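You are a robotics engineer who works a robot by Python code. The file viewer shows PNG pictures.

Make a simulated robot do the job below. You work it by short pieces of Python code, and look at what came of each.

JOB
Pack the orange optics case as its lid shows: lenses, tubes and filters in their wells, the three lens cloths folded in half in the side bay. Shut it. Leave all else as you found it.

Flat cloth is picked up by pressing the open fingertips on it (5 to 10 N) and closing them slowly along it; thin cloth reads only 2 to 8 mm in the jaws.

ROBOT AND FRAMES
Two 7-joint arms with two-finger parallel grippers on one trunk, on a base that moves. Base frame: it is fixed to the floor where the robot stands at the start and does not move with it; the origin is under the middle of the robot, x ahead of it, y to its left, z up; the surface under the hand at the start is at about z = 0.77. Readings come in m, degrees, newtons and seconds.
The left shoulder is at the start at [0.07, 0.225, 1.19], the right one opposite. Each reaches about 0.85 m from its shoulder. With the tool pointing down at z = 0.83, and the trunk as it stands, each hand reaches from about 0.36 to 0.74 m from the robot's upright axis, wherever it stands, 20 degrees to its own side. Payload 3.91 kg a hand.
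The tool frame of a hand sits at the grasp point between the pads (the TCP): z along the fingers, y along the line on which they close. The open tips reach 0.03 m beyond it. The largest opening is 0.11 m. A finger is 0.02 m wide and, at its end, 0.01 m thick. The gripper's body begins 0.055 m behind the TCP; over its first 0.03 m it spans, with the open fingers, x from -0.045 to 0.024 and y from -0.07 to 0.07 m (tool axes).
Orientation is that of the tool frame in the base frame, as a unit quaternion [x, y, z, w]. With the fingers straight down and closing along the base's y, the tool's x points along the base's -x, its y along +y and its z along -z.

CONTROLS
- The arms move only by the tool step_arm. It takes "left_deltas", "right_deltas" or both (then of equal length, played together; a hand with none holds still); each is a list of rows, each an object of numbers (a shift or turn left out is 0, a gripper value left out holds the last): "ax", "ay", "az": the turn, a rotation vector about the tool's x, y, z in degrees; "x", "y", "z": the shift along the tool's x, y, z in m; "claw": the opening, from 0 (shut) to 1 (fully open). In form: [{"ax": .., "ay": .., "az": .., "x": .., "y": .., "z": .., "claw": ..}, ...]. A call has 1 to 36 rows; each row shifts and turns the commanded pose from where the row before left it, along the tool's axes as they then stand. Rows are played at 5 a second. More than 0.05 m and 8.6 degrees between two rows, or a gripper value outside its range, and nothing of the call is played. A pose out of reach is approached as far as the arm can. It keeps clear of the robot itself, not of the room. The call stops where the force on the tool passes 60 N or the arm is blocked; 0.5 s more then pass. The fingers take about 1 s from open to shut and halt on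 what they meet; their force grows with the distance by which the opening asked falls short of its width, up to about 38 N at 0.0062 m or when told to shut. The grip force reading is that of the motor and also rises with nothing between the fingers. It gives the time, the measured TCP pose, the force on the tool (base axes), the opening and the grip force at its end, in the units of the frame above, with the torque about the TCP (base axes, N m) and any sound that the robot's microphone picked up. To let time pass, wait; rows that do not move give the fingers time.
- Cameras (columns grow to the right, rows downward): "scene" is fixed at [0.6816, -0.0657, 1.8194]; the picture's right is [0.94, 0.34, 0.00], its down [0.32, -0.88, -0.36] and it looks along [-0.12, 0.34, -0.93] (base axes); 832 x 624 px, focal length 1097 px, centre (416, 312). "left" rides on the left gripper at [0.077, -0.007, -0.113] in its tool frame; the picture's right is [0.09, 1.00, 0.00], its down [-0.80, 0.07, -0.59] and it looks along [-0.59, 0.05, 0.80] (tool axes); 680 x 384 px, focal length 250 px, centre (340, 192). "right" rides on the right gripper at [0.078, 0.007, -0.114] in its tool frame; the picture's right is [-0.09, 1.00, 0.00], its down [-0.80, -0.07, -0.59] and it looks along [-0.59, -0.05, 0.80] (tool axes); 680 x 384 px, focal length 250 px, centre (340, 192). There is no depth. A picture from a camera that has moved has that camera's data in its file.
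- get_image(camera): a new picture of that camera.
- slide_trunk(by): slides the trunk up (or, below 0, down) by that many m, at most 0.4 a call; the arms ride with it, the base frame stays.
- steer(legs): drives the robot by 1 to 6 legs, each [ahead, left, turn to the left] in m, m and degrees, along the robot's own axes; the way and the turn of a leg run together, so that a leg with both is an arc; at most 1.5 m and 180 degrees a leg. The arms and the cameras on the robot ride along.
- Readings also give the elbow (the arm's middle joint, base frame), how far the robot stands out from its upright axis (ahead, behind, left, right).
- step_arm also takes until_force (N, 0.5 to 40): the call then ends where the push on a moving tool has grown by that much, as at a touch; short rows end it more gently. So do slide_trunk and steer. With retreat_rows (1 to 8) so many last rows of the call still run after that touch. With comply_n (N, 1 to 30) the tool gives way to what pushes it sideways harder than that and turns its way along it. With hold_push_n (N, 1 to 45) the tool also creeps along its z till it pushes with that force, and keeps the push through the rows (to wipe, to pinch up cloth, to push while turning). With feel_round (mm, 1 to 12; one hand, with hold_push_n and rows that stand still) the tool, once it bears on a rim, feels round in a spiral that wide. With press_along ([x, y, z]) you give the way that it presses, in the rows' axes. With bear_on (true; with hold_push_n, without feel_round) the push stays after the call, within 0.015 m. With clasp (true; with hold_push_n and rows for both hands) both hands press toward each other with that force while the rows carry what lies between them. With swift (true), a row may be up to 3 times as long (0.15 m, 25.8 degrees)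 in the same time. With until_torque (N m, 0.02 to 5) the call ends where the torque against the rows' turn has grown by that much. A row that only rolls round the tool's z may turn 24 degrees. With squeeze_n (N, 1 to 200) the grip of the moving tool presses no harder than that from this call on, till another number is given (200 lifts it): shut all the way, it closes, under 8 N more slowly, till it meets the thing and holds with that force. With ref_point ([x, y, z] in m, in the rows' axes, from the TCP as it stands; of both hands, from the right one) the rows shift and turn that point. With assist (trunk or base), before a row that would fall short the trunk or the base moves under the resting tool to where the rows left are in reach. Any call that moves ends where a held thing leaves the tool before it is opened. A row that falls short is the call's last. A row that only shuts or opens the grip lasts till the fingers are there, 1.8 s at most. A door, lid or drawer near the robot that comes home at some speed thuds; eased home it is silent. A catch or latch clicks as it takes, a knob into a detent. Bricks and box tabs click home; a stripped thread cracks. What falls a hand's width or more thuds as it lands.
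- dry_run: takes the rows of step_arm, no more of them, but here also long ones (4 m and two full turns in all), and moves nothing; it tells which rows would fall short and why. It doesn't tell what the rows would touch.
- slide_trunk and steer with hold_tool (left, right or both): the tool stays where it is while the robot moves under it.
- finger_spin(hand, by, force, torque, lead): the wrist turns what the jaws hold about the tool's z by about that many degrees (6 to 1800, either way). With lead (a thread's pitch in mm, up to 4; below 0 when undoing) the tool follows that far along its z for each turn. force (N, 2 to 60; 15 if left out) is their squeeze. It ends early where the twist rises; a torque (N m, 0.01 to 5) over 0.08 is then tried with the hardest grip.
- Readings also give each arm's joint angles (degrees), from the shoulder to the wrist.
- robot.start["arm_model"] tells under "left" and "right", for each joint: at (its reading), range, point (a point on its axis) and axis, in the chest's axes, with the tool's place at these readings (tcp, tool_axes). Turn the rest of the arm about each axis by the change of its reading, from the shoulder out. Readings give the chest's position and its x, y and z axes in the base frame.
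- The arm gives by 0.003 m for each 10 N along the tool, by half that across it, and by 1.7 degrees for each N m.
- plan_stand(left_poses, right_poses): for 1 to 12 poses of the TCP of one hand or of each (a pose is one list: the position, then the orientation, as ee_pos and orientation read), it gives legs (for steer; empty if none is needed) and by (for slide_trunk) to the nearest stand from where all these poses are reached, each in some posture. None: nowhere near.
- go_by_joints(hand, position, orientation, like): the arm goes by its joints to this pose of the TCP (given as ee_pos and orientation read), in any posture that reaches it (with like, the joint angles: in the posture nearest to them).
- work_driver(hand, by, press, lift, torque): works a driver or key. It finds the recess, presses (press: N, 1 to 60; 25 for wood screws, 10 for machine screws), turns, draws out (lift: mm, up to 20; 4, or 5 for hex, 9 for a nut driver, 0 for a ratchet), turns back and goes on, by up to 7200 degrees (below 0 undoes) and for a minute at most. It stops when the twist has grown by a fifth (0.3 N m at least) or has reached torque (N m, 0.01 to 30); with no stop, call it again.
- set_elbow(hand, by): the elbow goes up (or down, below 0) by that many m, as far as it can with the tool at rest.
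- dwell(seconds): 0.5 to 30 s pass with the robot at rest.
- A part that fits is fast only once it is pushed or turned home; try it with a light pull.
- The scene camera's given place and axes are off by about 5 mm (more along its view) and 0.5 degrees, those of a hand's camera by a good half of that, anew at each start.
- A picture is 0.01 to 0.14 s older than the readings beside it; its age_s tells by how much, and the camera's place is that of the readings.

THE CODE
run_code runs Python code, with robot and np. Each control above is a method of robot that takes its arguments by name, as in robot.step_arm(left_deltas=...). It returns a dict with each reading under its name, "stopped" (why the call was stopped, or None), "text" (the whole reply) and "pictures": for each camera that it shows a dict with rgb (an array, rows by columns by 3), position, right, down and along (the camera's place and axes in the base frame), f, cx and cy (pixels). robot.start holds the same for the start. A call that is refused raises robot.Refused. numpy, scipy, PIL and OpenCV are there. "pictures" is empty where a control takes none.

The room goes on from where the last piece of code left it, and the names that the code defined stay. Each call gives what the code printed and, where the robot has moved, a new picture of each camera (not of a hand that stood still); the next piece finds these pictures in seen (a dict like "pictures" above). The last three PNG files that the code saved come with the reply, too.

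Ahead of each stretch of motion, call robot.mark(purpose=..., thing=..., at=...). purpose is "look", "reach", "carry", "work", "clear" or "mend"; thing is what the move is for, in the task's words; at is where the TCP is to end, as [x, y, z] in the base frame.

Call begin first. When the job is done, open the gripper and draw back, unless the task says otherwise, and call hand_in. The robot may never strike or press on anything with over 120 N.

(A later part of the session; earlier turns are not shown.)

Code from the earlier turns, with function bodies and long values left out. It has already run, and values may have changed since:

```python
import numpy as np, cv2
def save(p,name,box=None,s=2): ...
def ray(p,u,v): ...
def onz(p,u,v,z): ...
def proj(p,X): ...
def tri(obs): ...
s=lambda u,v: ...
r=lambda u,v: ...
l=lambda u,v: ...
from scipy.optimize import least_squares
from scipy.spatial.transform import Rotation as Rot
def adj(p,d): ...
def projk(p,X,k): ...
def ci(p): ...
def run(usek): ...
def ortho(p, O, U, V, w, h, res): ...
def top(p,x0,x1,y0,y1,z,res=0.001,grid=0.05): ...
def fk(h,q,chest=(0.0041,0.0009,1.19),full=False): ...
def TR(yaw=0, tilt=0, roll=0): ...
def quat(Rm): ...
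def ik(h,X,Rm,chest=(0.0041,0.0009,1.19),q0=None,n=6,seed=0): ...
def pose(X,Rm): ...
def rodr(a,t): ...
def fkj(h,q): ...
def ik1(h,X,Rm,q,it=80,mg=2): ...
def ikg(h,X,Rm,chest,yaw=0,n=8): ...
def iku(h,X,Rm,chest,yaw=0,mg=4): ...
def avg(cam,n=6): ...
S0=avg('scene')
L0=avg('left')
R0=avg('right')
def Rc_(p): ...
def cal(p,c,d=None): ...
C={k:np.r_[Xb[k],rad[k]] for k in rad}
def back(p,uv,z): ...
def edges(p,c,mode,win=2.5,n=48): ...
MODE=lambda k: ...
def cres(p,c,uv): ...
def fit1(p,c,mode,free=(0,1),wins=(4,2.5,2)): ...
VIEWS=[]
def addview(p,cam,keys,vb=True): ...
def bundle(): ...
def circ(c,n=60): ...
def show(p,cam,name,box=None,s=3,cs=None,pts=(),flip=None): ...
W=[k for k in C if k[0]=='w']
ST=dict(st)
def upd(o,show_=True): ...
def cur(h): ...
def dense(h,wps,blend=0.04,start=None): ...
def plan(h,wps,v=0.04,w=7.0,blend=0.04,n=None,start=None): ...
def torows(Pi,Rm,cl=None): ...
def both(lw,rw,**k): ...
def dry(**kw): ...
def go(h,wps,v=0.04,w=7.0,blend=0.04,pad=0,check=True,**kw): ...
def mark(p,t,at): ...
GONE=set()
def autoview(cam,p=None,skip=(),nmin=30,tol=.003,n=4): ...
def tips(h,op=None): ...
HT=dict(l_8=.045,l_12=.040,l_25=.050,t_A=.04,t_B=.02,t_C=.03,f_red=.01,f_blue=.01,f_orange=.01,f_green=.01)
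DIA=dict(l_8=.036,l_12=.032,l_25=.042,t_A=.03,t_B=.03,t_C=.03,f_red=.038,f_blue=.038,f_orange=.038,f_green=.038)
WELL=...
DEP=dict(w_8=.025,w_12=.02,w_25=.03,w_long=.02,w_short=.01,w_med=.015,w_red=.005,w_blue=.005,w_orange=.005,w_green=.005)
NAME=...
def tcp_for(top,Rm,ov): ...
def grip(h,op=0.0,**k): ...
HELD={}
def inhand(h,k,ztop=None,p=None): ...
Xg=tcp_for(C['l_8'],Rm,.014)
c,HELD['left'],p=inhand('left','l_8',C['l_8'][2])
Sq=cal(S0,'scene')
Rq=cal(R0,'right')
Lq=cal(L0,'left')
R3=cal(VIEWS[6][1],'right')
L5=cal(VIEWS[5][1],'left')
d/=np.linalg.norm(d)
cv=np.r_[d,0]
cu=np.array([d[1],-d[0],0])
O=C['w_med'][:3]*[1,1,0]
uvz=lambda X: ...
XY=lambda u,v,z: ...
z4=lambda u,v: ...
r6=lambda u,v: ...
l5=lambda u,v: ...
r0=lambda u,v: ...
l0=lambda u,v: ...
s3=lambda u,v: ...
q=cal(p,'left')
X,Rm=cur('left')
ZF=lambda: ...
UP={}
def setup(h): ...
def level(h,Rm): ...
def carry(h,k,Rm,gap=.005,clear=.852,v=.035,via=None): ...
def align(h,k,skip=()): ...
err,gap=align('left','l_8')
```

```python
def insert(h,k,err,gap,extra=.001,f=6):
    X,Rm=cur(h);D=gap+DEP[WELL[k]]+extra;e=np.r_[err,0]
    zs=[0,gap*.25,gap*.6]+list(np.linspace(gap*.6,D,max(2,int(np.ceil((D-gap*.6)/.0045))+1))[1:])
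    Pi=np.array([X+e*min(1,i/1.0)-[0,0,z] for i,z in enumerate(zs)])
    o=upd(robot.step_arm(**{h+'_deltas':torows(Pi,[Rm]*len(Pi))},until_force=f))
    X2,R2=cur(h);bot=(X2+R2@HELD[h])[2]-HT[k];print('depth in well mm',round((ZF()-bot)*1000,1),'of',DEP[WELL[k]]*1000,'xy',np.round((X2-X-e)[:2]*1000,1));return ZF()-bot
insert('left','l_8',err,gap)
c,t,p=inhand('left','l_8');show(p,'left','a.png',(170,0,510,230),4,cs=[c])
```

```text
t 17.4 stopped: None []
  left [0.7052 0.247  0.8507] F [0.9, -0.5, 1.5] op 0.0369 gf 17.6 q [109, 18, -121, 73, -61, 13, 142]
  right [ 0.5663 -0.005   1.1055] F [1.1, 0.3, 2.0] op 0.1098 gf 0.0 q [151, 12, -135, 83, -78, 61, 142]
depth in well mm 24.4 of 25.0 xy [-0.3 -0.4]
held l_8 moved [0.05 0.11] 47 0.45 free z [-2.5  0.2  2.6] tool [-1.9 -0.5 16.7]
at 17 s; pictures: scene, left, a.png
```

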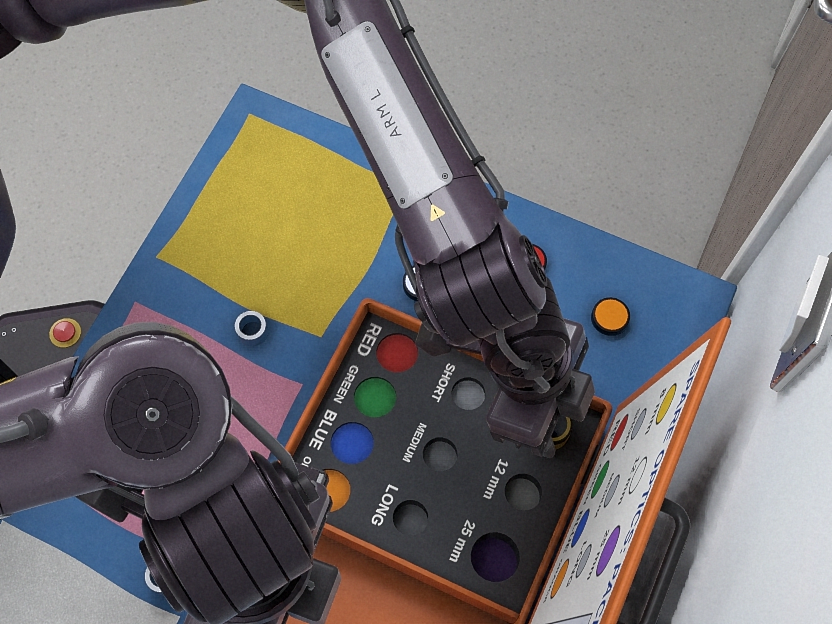

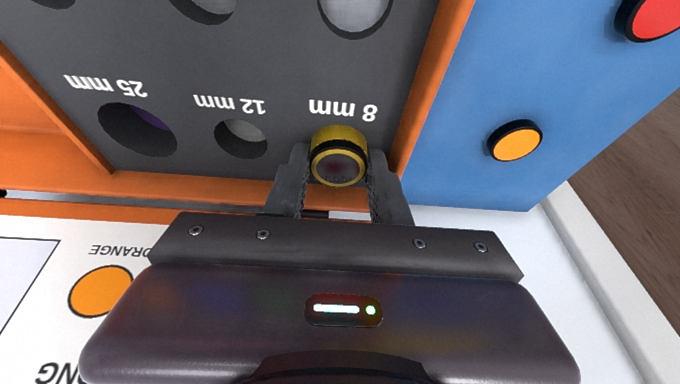

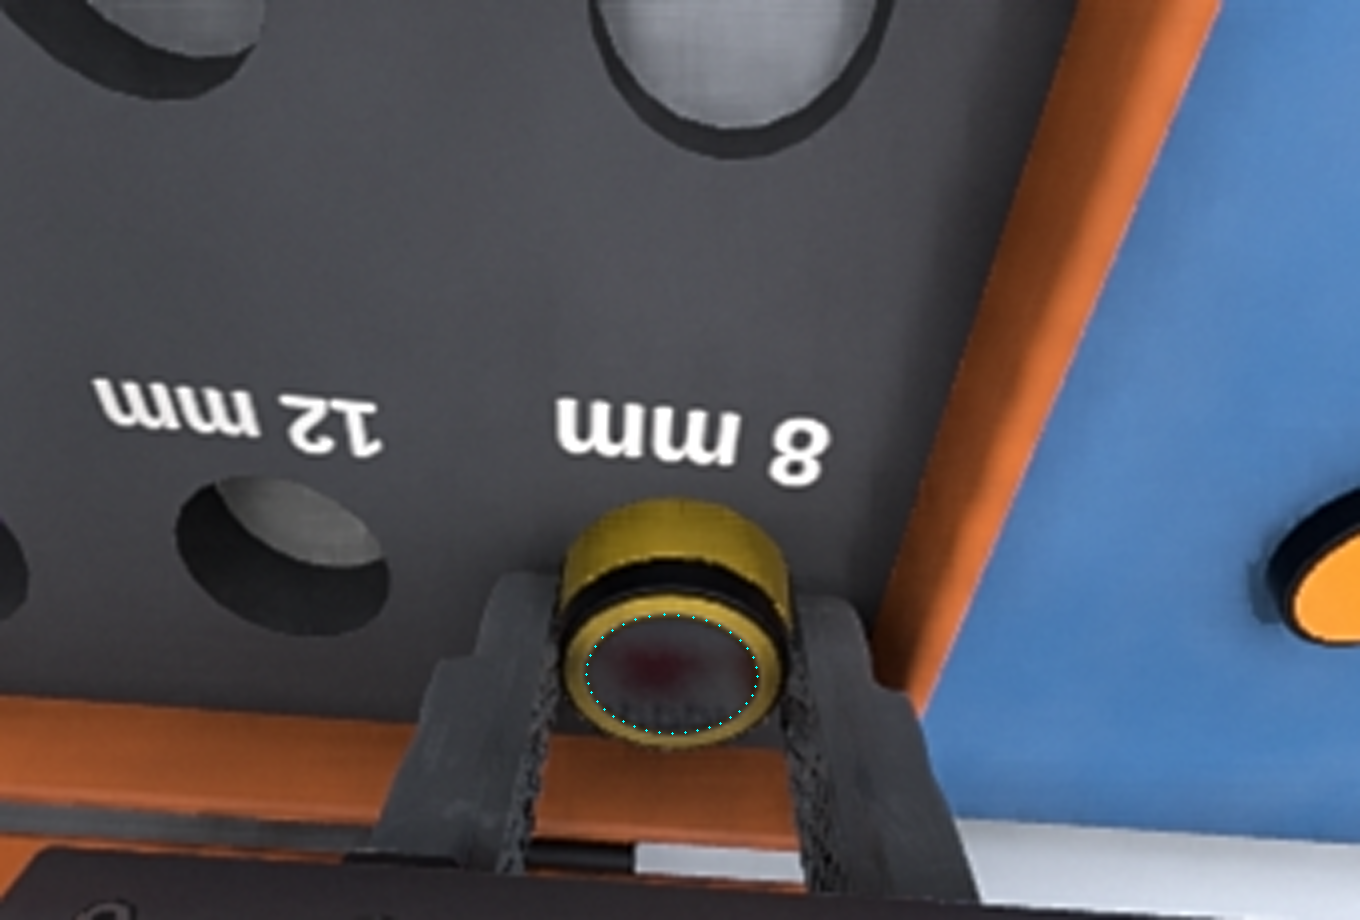

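```python
def release(h,k,d=.007):
    X,Rm=cur(h);mark('clear',NAME[k],X+[0,0,.06]);grip(h,ST[h+'_opening']+d);GONE.add(WELL[k])
def pre(k,Rm,ov,dz=.05):return tcp_for(C[k],Rm,ov)+[0,0,dz]
def run2(lw,rw,**k):
    kw=both(lw,rw,**k);o=robot.dry_run(**kw)
    if 'would fall short' in o['text']:print(o['text']);return
    print(len(kw['left_deltas']),'rows');return upd(robot.step_arm(**kw))
release('left','l_8')
X,Rm=cur('left');RA=TR(-25,10);R12=TR(10,20)
mark('reach','12 mm lens',tcp_for(C['l_12'],R12,.013))
run2([(X+[-.004,0,.075],Rm,None),(pre('t_A',RA,.014,.08),RA,.05)],[(pre('l_12',R12,.013,.10)+[-.01,0,0],R12,.052),(pre('l_12',R12,.013,.045),R12,.052)],v=.035,blend=.035)
pl=autoview('left',skip=W);pr=autoview('right',skip=W)
show(pl,'left','a.png',(100,0,580,230),3);show(pr,'right','b.png',(100,0,580,230),3)
```

```text
t 19.0 stopped: None []
  left [0.7052 0.2479 0.8499] F [0.9, -0.7, 0.6] op 0.0441 gf 0.0 q [109, 18, -121, 73, -61, 13, 142]
  right [ 0.5664 -0.005   1.1055] F [1.2, 0.4, 2.0] op 0.1098 gf 0.1 q [151, 12, -135, 83, -78, 61, 142]
12 rows
t 22.4 stopped: None []
  left [0.5089 0.453  0.9063] F [0.9, -0.8, -0.2] op 0.0498 gf 0.1 q [137, 71, -129, 116, -79, 12, 108]
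  right [ 0.5737 -0.1594  0.8726] F [1.5, -2.5, 2.0] op 0.0524 gf 0.0 q [123, 63, -123, 113, -65, -1, 128]
left f_red [-0.4  0.1] n48 e0.13; f_blue [-0.1  0.2] n40 e0.13; t_A [-0.2  0.2] n48 e0.27; t_B [-0.1  0.4] n43 e0.32
right f_green [1.6 0.8] n48 e0.19
at 22 s; pictures: scene, right, left, a.png, b.png
```

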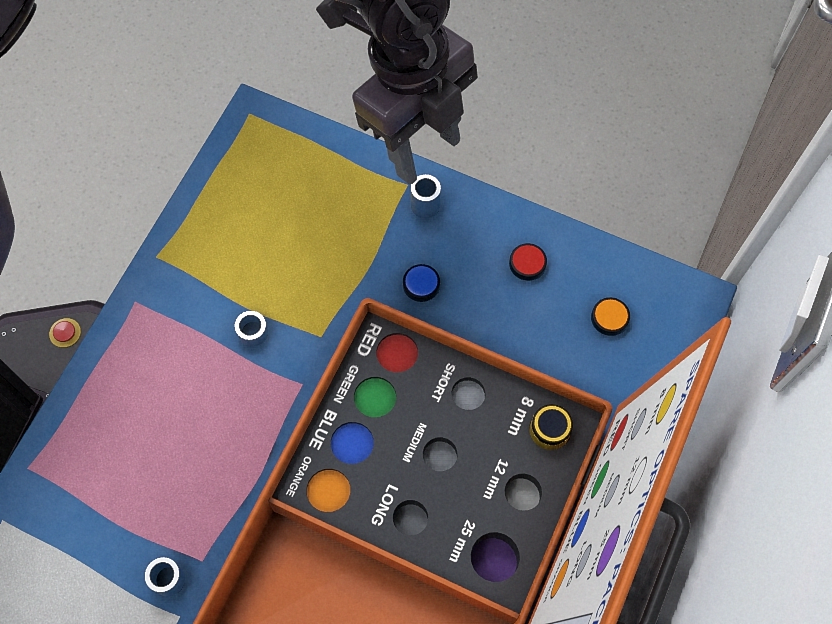

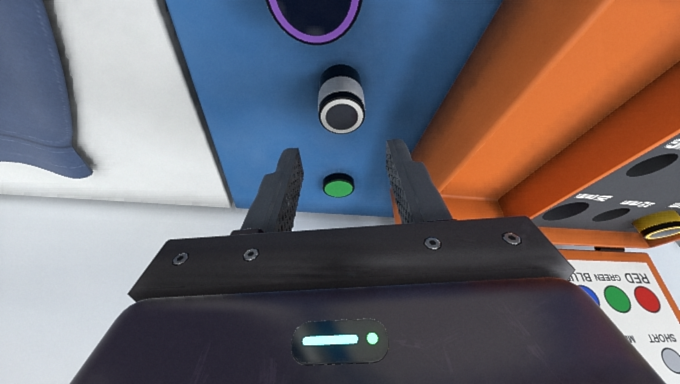

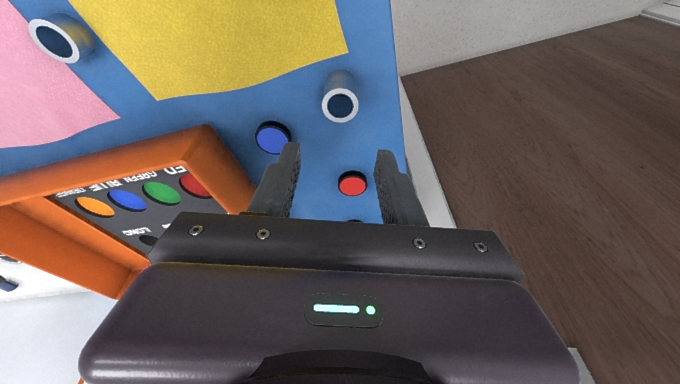

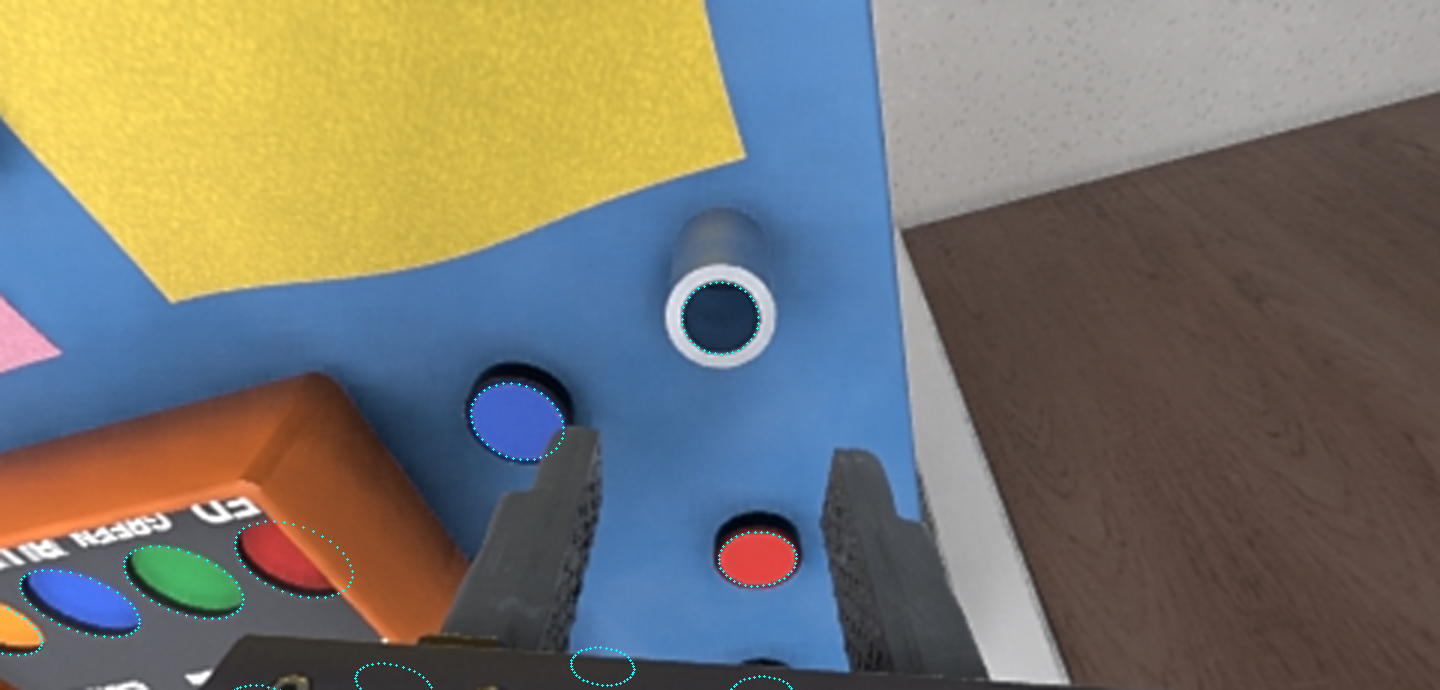

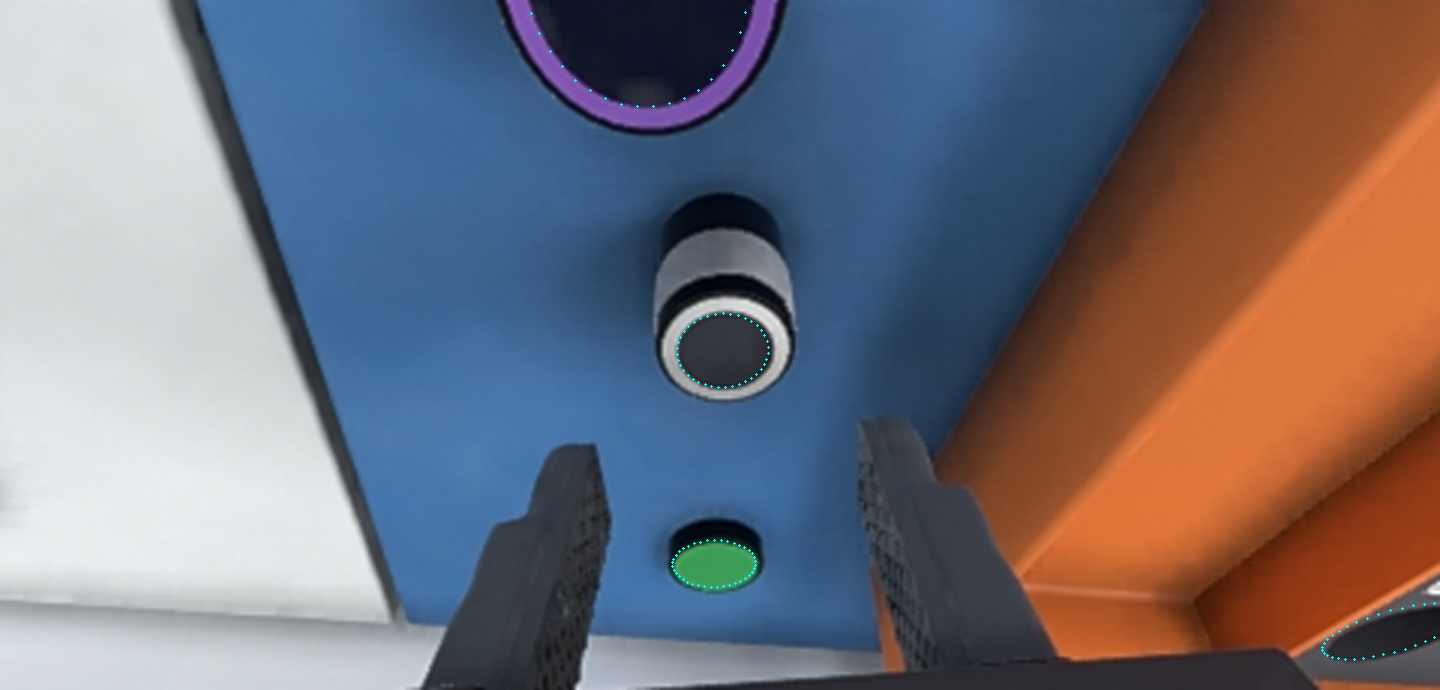

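```python
def refine(h,k,p=None):
    p=p or avg(h,4);c,uv,e=fit1(cal(p,h),C[k],MODE(k),free=(0,1,3),wins=(4,2,2));print('refine',k,np.round((c-C[k])*1000,2),len(uv),round(e,2))
    if len(uv)>30 and np.abs(c-C[k]).max()<.003:C[k]=c
def pick(h,k,Rm,ov,op,sq=20,v=.015):
    Xg=tcp_for(C[k],Rm,ov);mark('reach',NAME[k],Xg)
    go(h,[(Xg,Rm,op)],v=v);grip(h,0,squeeze_n=sq)
    c,HELD[h],p=inhand(h,k,C[k][2]);GONE.add(k);setup(h);show(p,h,'b.png',(190,40,490,240),3,cs=[c])
    return abs(ST[h+'_opening']-DIA[k])<.004
refine('right','l_12',pr);refine('left','t_A',pl)
if pick('right','l_12',R12,.013,.052):
    if carry('right','l_12',TR(15,20)):err,gap=align('right','l_12')
```

```text
refine l_12 [0.03 0.7  0.   0.74] 48 0.09
refine t_A [-0.2   0.14  0.    0.21] 48 0.1
t 23.8 stopped: None []
  left [0.5089 0.4529 0.9064] F [0.8, -0.8, 0.0] op 0.0498 gf 0.2 q [137, 71, -129, 116, -79, 12, 108]
  right [ 0.5745 -0.1574  0.8263] F [1.6, -0.6, 2.6] op 0.0524 gf 0.1 q [114, 64, -122, 112, -60, -6, 126]
t 25.3 stopped: None []
  left [0.509  0.4529 0.9063] F [0.8, -0.7, -0.1] op 0.0498 gf 0.2 q [137, 71, -129, 116, -79, 12, 108]
  right [ 0.5745 -0.1582  0.8263] F [0.4, 0.2, 1.7] op 0.0319 gf 18.6 q [114, 63, -122, 112, -61, -6, 126]
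held l_12 moved [-0.76  0.7 ] 48 0.12 free z [-0.9  0.7  0.1] tool [-2.1  0.7 16.6]
16 every row is in reach
t 29.6 stopped: None []
  left [0.509  0.4537 0.906 ] F [0.6, -0.2, -0.3] op 0.0498 gf 0.0 q [137, 71, -129, 116, -79, 12, 108]
  right [0.6979 0.1778 0.8767] F [0.5, -0.2, 1.7] op 0.0319 gf 18.4 q [106, -2, -112, 60, -64, 9, 141]
held l_12 moved [-0.44  0.01] 48 0.14 free z [-0.8 -0.1  0.3] tool [-1.7  0.8 16.4]
   w_short [0.36 1.42] 25 0.17 False
   w_12 [0.51 1.25] 25 0.24 False
   w_25 [0.39 1.11] 48 0.29 True
well off [0.39 1.11] correction mm [1.11 1.47] lean [-0.54 -0.1 ] gap 7.4
at 30 s; pictures: scene, right, b.png, a.png
```

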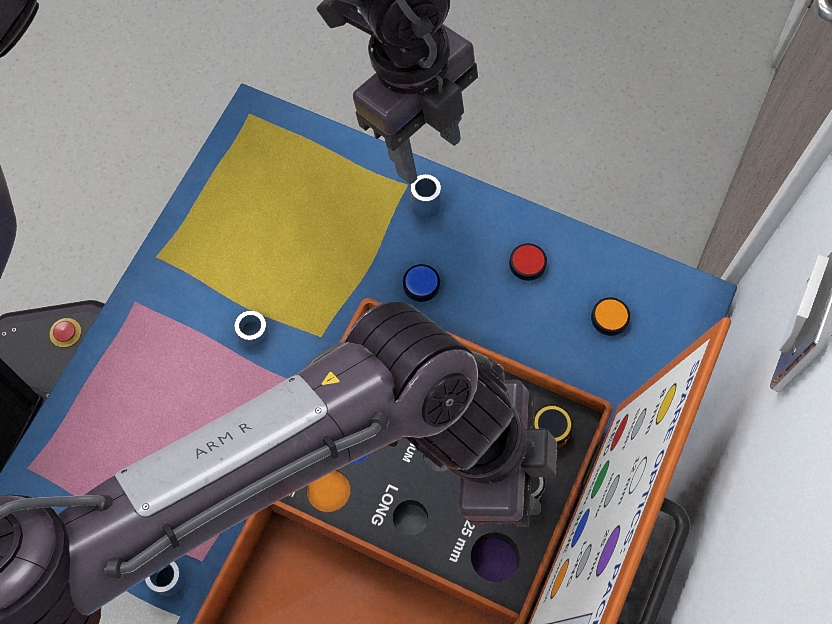

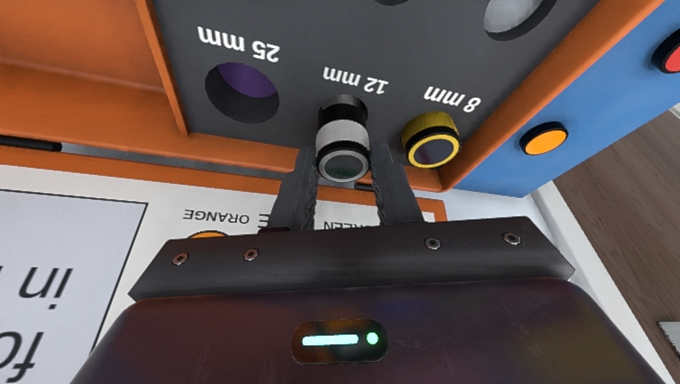

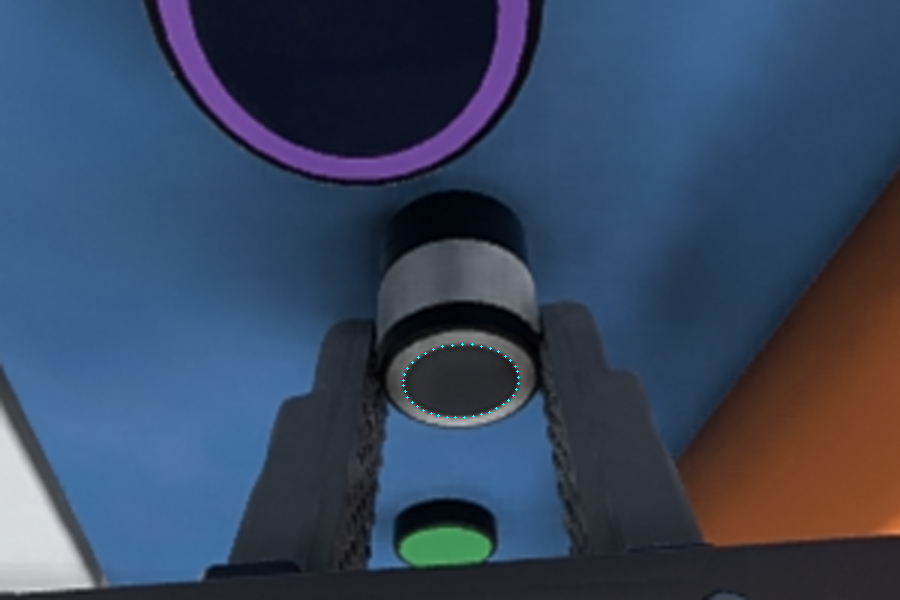

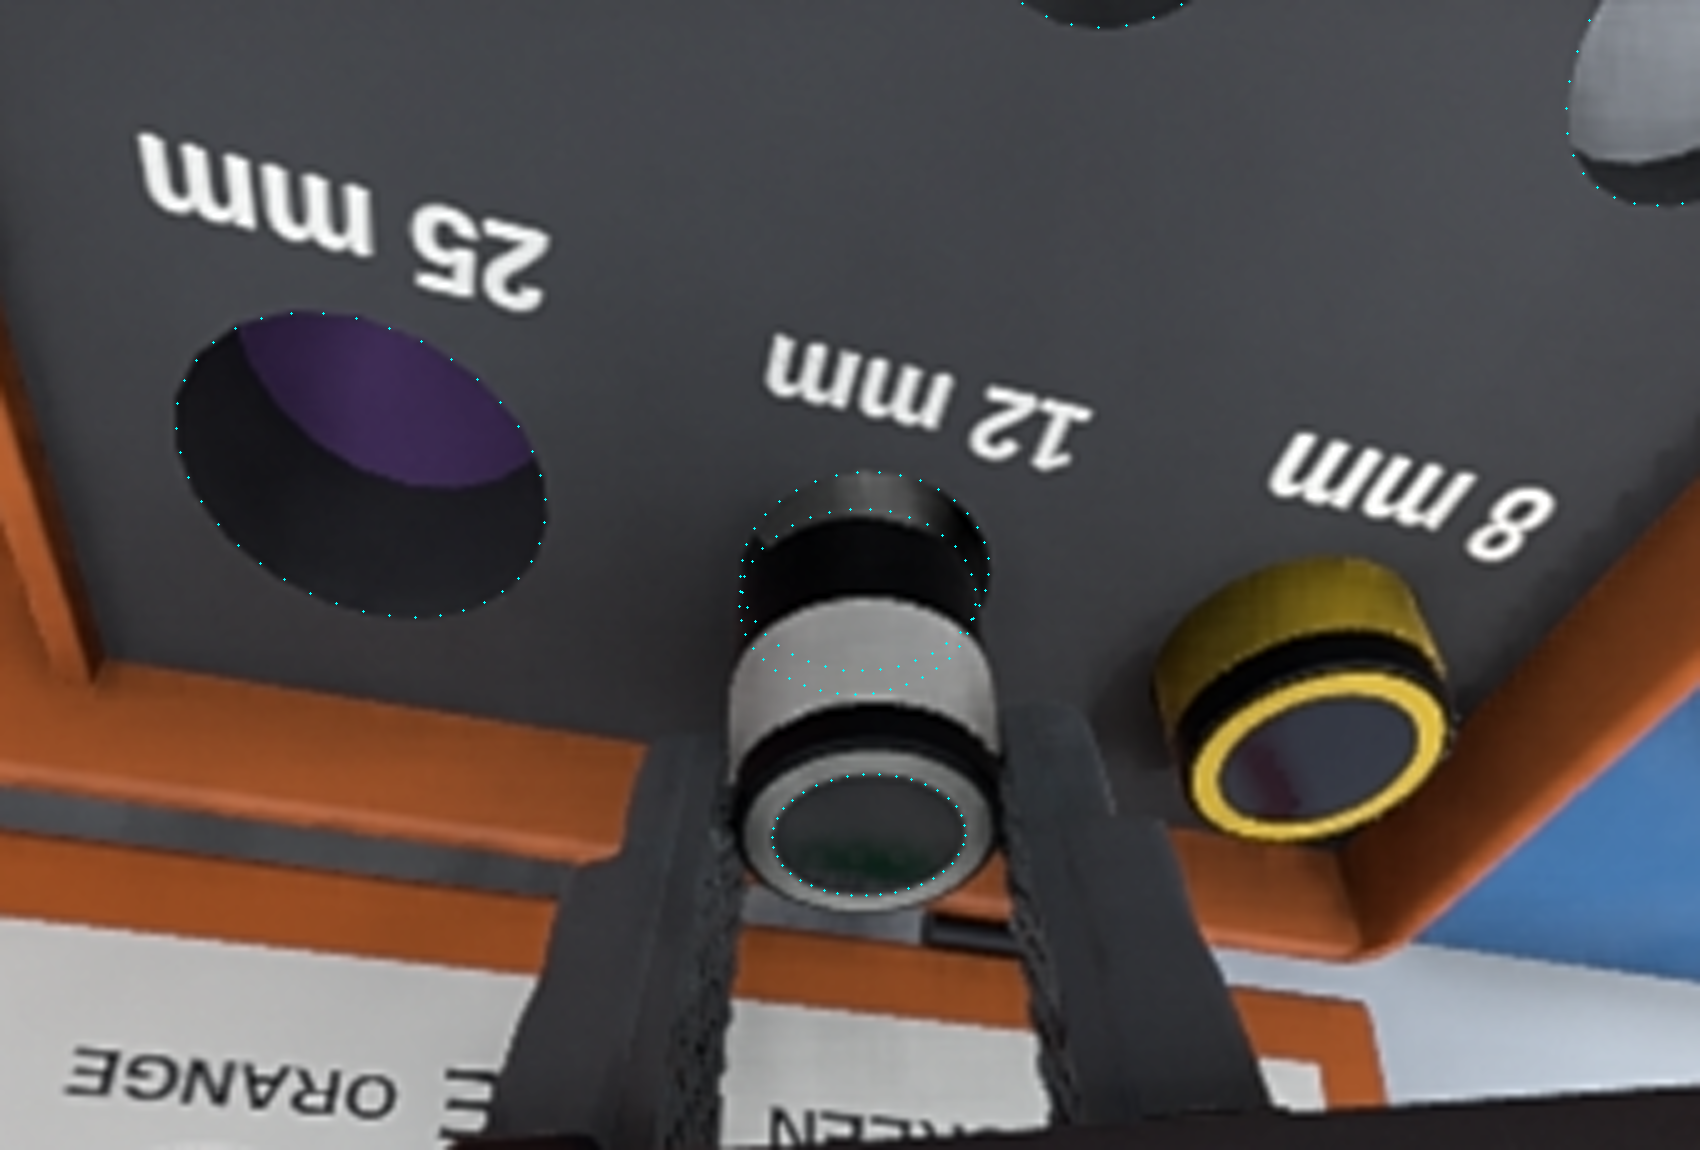

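```python
def botfit(h,k):
    p=avg(h,4);q=cal(p,h);X,Rm=cur(h);bot=X+Rm@HELD[h]-Rm@UP[h]*HT[k];c=np.r_[bot,DIA[k]/2]
    for it in range(2):
        uv=edges(q,c,'down',2.5,n=120);Xp=back(q,uv,c[2]);v=Xp[:,:2]-c[:2];t=q['position'][:2]-c[:2]
        m=(v@t)/np.linalg.norm(v,axis=1)/np.linalg.norm(t)>.6;uv=uv[m]
        o=least_squares(lambda x:cres(q,np.r_[x/1000,c[2:]],uv),c[:2]*1000,loss='cauchy',f_scale=.4);c[:2]=o.x/1000
    print('bottom edge shift',np.round((c[:2]-bot[:2])*1000,2),len(uv),np.round(np.std(o.fun),2));return c[:2]-bot[:2]
b=botfit('right','l_12')
err2=err-0.5*(b-np.array([-.00044,0]))
print(err2)
d=insert('right','l_12',err2,gap,extra=.0015)
```

```text
bottom edge shift [0.7  0.14] 30 0.11
[0.00054579 0.00139903]
t 31.6 stopped: None []
  left [0.5085 0.4537 0.9062] F [0.7, -0.1, -0.3] op 0.0498 gf 0.1 q [137, 71, -129, 116, -79, 12, 108]
  right [0.6983 0.1801 0.8502] F [0.4, 0.9, 7.4] op 0.0319 gf 18.6 q [104, -3, -114, 59, -62, 8, 142]
depth in well mm 19.0 of 20.0 xy [-0.1  0.9]
at 32 s; pictures: scene, right
```

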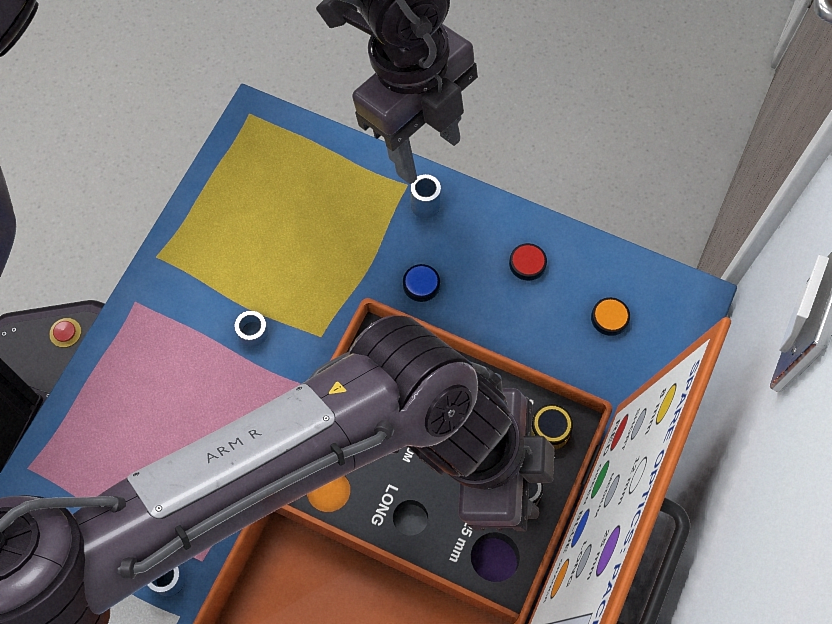

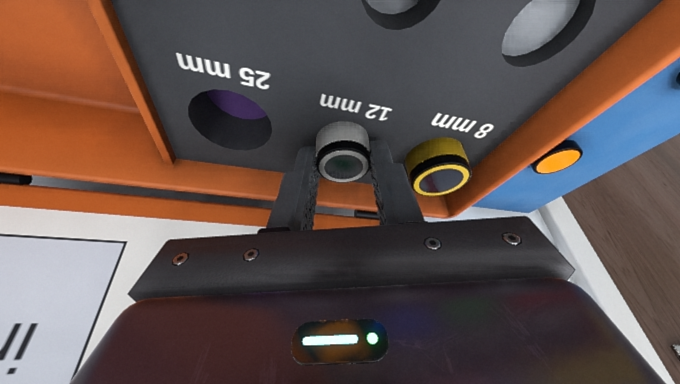

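```python
def over(h,k,Rm,ov,op,dz=.04,up=.06,v=.04,zmin=.895):
    X,R0_=cur(h);Xp=pre(k,Rm,ov,dz);mark('reach',NAME[k],tcp_for(C[k],Rm,ov))
    z=max(X[2]+up,zmin)
    rows=plan(h,[(np.r_[X[:2]-R0_[:2,2]*.01,z],R0_,None),(np.r_[Xp[:2],max(z-.005,Xp[2]+.01)],Rm,op),(Xp,Rm,op)],v=v,blend=.03)
    o=robot.dry_run(**{h+'_deltas':rows})
    if 'would fall short' in o['text']:print(o['text']);return None
    return upd(robot.step_arm(**{h+'_deltas':rows}))
release('right','l_12')
R25=TR(5,15)
if over('right','l_25',R25,.012,.062):
    refine('right','l_25')
    if pick('right','l_25',R25,.012,.062):
        if carry('right','l_25',TR(5,15)):err,gap=align('right','l_25');b=botfit('right','l_25')
```

```text
t 32.8 stopped: None []
  left [0.509  0.4537 0.906 ] F [0.6, 0.0, -0.3] op 0.0498 gf 0.1 q [137, 71, -129, 116, -79, 12, 108]
  right [0.6984 0.1804 0.8504] F [1.0, -0.3, 2.1] op 0.0388 gf 0.1 q [104, -3, -114, 59, -62, 8, 142]
t 36.6 stopped: None []
  left [0.509  0.4529 0.9063] F [1.0, -0.6, -0.4] op 0.0498 gf 0.0 q [137, 71, -129, 116, -79, 12, 108]
  right [ 0.5044 -0.1779  0.8762] F [0.2, -1.2, 1.4] op 0.0619 gf 0.0 q [126, 73, -121, 123, -76, 0, 134]
refine l_25 [-0.98  0.75  0.    0.31] 48 0.12
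t 38.1 stopped: None []
  left [0.5089 0.4529 0.9063] F [1.0, -0.6, -0.3] op 0.0498 gf 0.1 q [137, 71, -129, 116, -79, 12, 108]
  right [ 0.5034 -0.1758  0.8384] F [0.3, -0.1, 1.9] op 0.0619 gf 0.1 q [120, 73, -123, 123, -71, -5, 133]
t 39.6 stopped: None []
  left [0.5089 0.4529 0.9063] F [1.1, -0.6, -0.3] op 0.0498 gf 0.0 q [137, 71, -129, 116, -79, 12, 108]
  right [ 0.5031 -0.1761  0.8387] F [1.3, -0.6, 1.9] op 0.0422 gf 16.7 q [120, 73, -123, 123, -71, -5, 133]
held l_25 moved [-0.11  1.1 ] 48 0.26 free z [-0.6  1.1  0.5] tool [-1.5  0.8 18.2]
15 every row is in reach
t 43.6 stopped: None []
  left [0.509  0.4537 0.906 ] F [1.2, -0.4, 0.2] op 0.0498 gf 0.2 q [137, 71, -129, 116, -79, 12, 108]
  right [0.6928 0.1145 0.8865] F [1.6, 0.9, 0.7] op 0.0422 gf 19.1 q [111, 3, -117, 64, -67, 17, 148]
held l_25 moved [-0.2   0.03] 48 0.24 free z [-0.7 -0.   0.5] tool [-1.3  0.8 18.1]
   w_25 [-0.13  1.  ] 30 0.26 False
well off [0. 0.] correction mm [ 1.43 -0.52] lean [-0.23 -0.01] gap 4.8
bottom edge shift [ 0.64 -2.23] 23 0.86
at 44 s; pictures: scene, right, b.png, a.png
```

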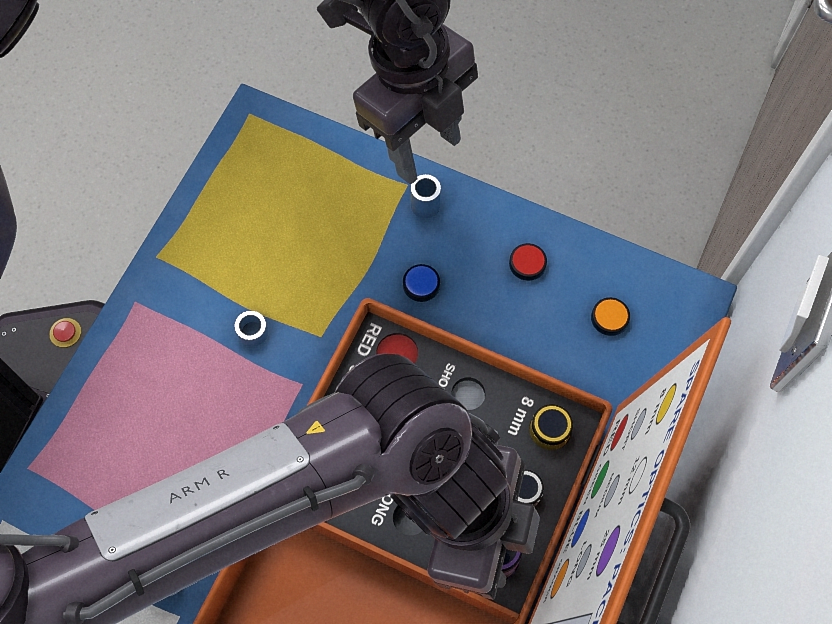

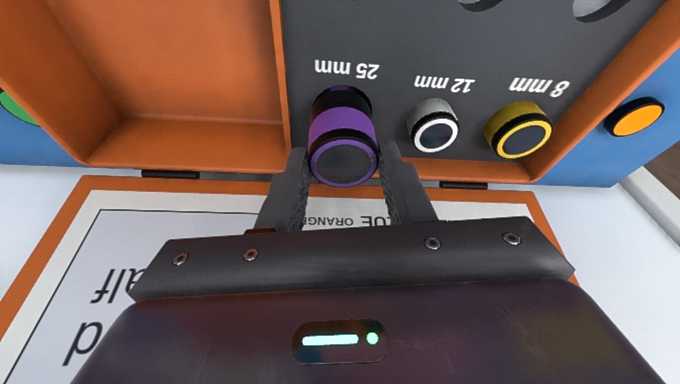

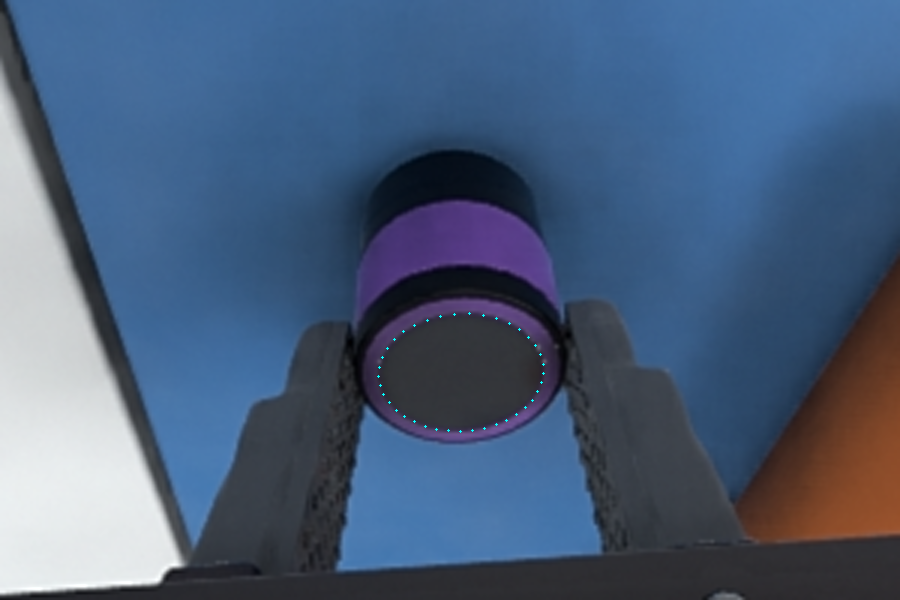

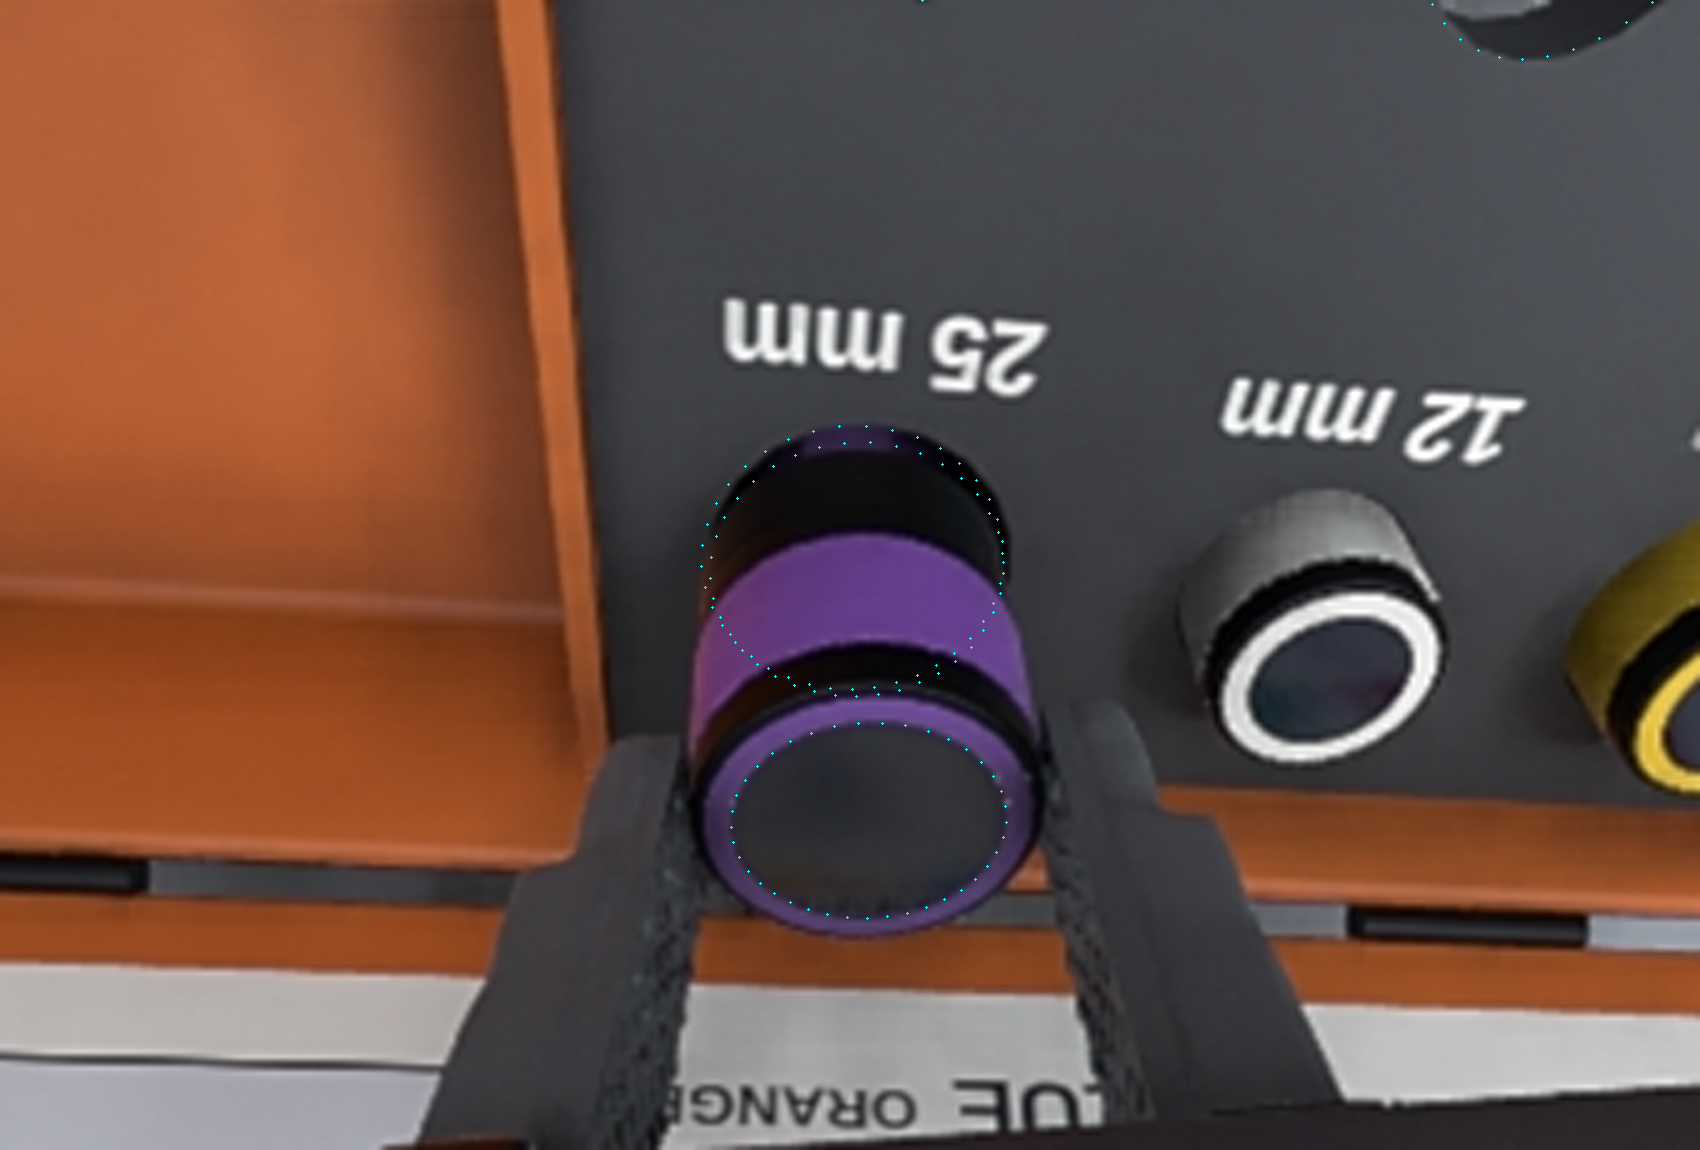

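```python
d=insert('right','l_25',np.array([.0011,.0005]),gap,extra=.001)
```

```text
t 46.0 stopped: None []
  left [0.5089 0.4538 0.906 ] F [1.2, -0.5, 0.2] op 0.0498 gf 0.0 q [137, 71, -129, 116, -79, 12, 108]
  right [0.6941 0.1145 0.8526] F [1.3, -0.4, 2.4] op 0.0422 gf 18.7 q [107, 3, -117, 64, -65, 14, 149]
depth in well mm 29.1 of 30.0 xy [ 0.2 -0.5]
at 46 s; pictures: scene, right
```

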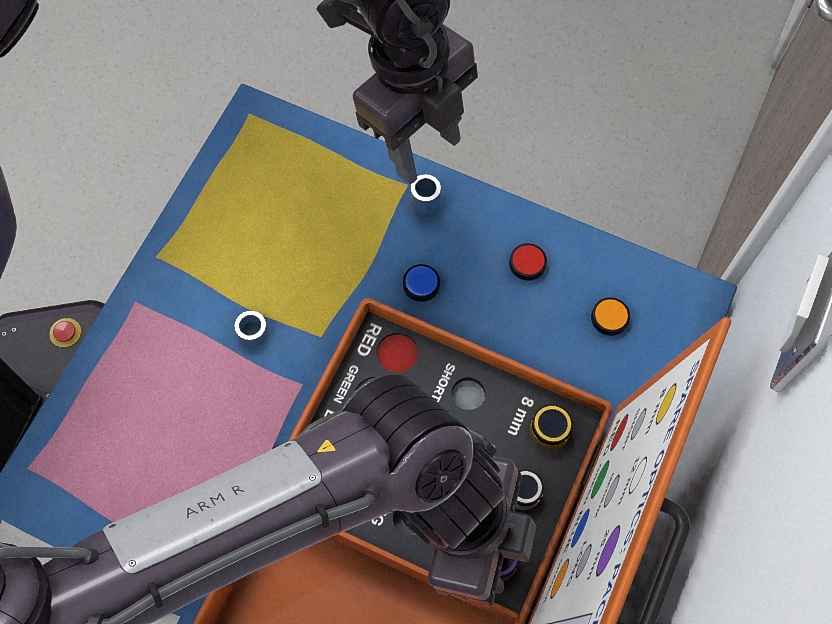

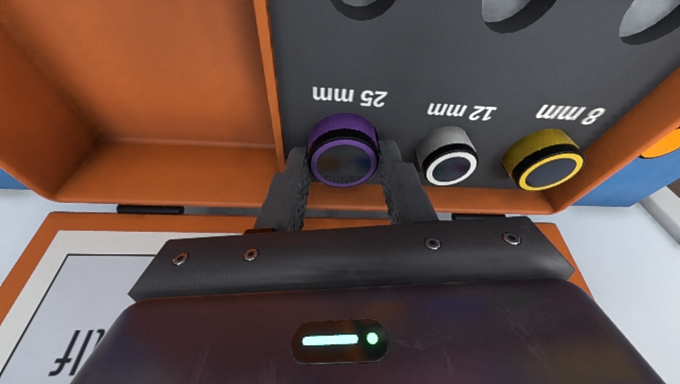

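```python
release('right','l_25')
X,Rm=cur('right');RC=TR(20,5)
Xg=tcp_for(C['t_A'],RA,.014);mark('reach','long tube',Xg)
o=run2([(Xg,RA,.05)],[(X+[-.004,0,.07],Rm,None),(pre('t_C',RC,.010,.085),RC,.05)],v=.035,blend=.03)
if o:
    h,k='left','t_A';grip(h,0,squeeze_n=20)
    c,HELD[h],p=inhand(h,k,C[k][2]);GONE.add(k);setup(h);show(p,h,'b.png',(190,40,490,240),3,cs=[c])
    if abs(ST['left_opening']-.03)<.004 and carry('left','t_A',TR(-30,10)):err,gap=align('left','t_A')
```

```text
t 47.0 stopped: None []
  left [0.5089 0.4536 0.9061] F [0.9, -0.3, 0.4] op 0.0498 gf 0.1 q [137, 71, -129, 116, -79, 12, 108]
  right [0.6939 0.114  0.8509] F [2.5, 0.5, 3.2] op 0.049 gf 0.1 q [107, 3, -117, 64, -65, 14, 149]
12 rows
t 50.4 stopped: None []
  left [0.5088 0.4532 0.8263] F [0.4, -0.4, 1.7] op 0.0498 gf 0.0 q [120, 73, -126, 115, -71, 2, 105]
  right [ 0.4178 -0.0013  0.9056] F [0.4, -0.2, 2.0] op 0.049 gf 0.1 q [126, 42, -109, 135, -74, 18, 162]
t 52.1 stopped: None []
  left [0.5087 0.453  0.8264] F [0.9, 0.2, 1.0] op 0.03 gf 17.9 q [120, 73, -125, 115, -71, 3, 105]
  right [ 0.4178 -0.0013  0.9057] F [0.6, -0.2, 1.9] op 0.049 gf 0.0 q [126, 42, -109, 135, -74, 18, 162]
held t_A moved [-0.42 -0.77] 48 0.1 free z [-0.5 -0.7  0.1] tool [-1.  -0.6 16.3]
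15 every row is in reach
t 56.1 stopped: None []
  left [0.6124 0.1251 0.8743] F [-0.1, -0.5, 0.2] op 0.03 gf 18.5 q [113, 10, -114, 83, -65, 18, 135]
  right [ 0.4178 -0.0027  0.9055] F [2.1, 1.5, 1.2] op 0.049 gf 0.2 q [126, 42, -109, 135, -74, 18, 162]
held t_A moved [ 0.03 -0.04] 48 0.12 free z [-0.3  0.1  0.4] tool [-1.  -0.7 16.3]
   w_orange [-0.69 -0.69] 27 0.23 False
   w_short [-1.18 -1.41] 47 0.19 True
   w_med [-1.08 -1.05] 43 0.23 True
   w_long [-0.88 -0.83] 21 0.21 False
well off [-1.1  -1.12] correction mm [-0.99 -1.36] lean [-0.17 -0.23] gap 4.0
at 56 s; pictures: scene, right, left, b.png, a.png
```

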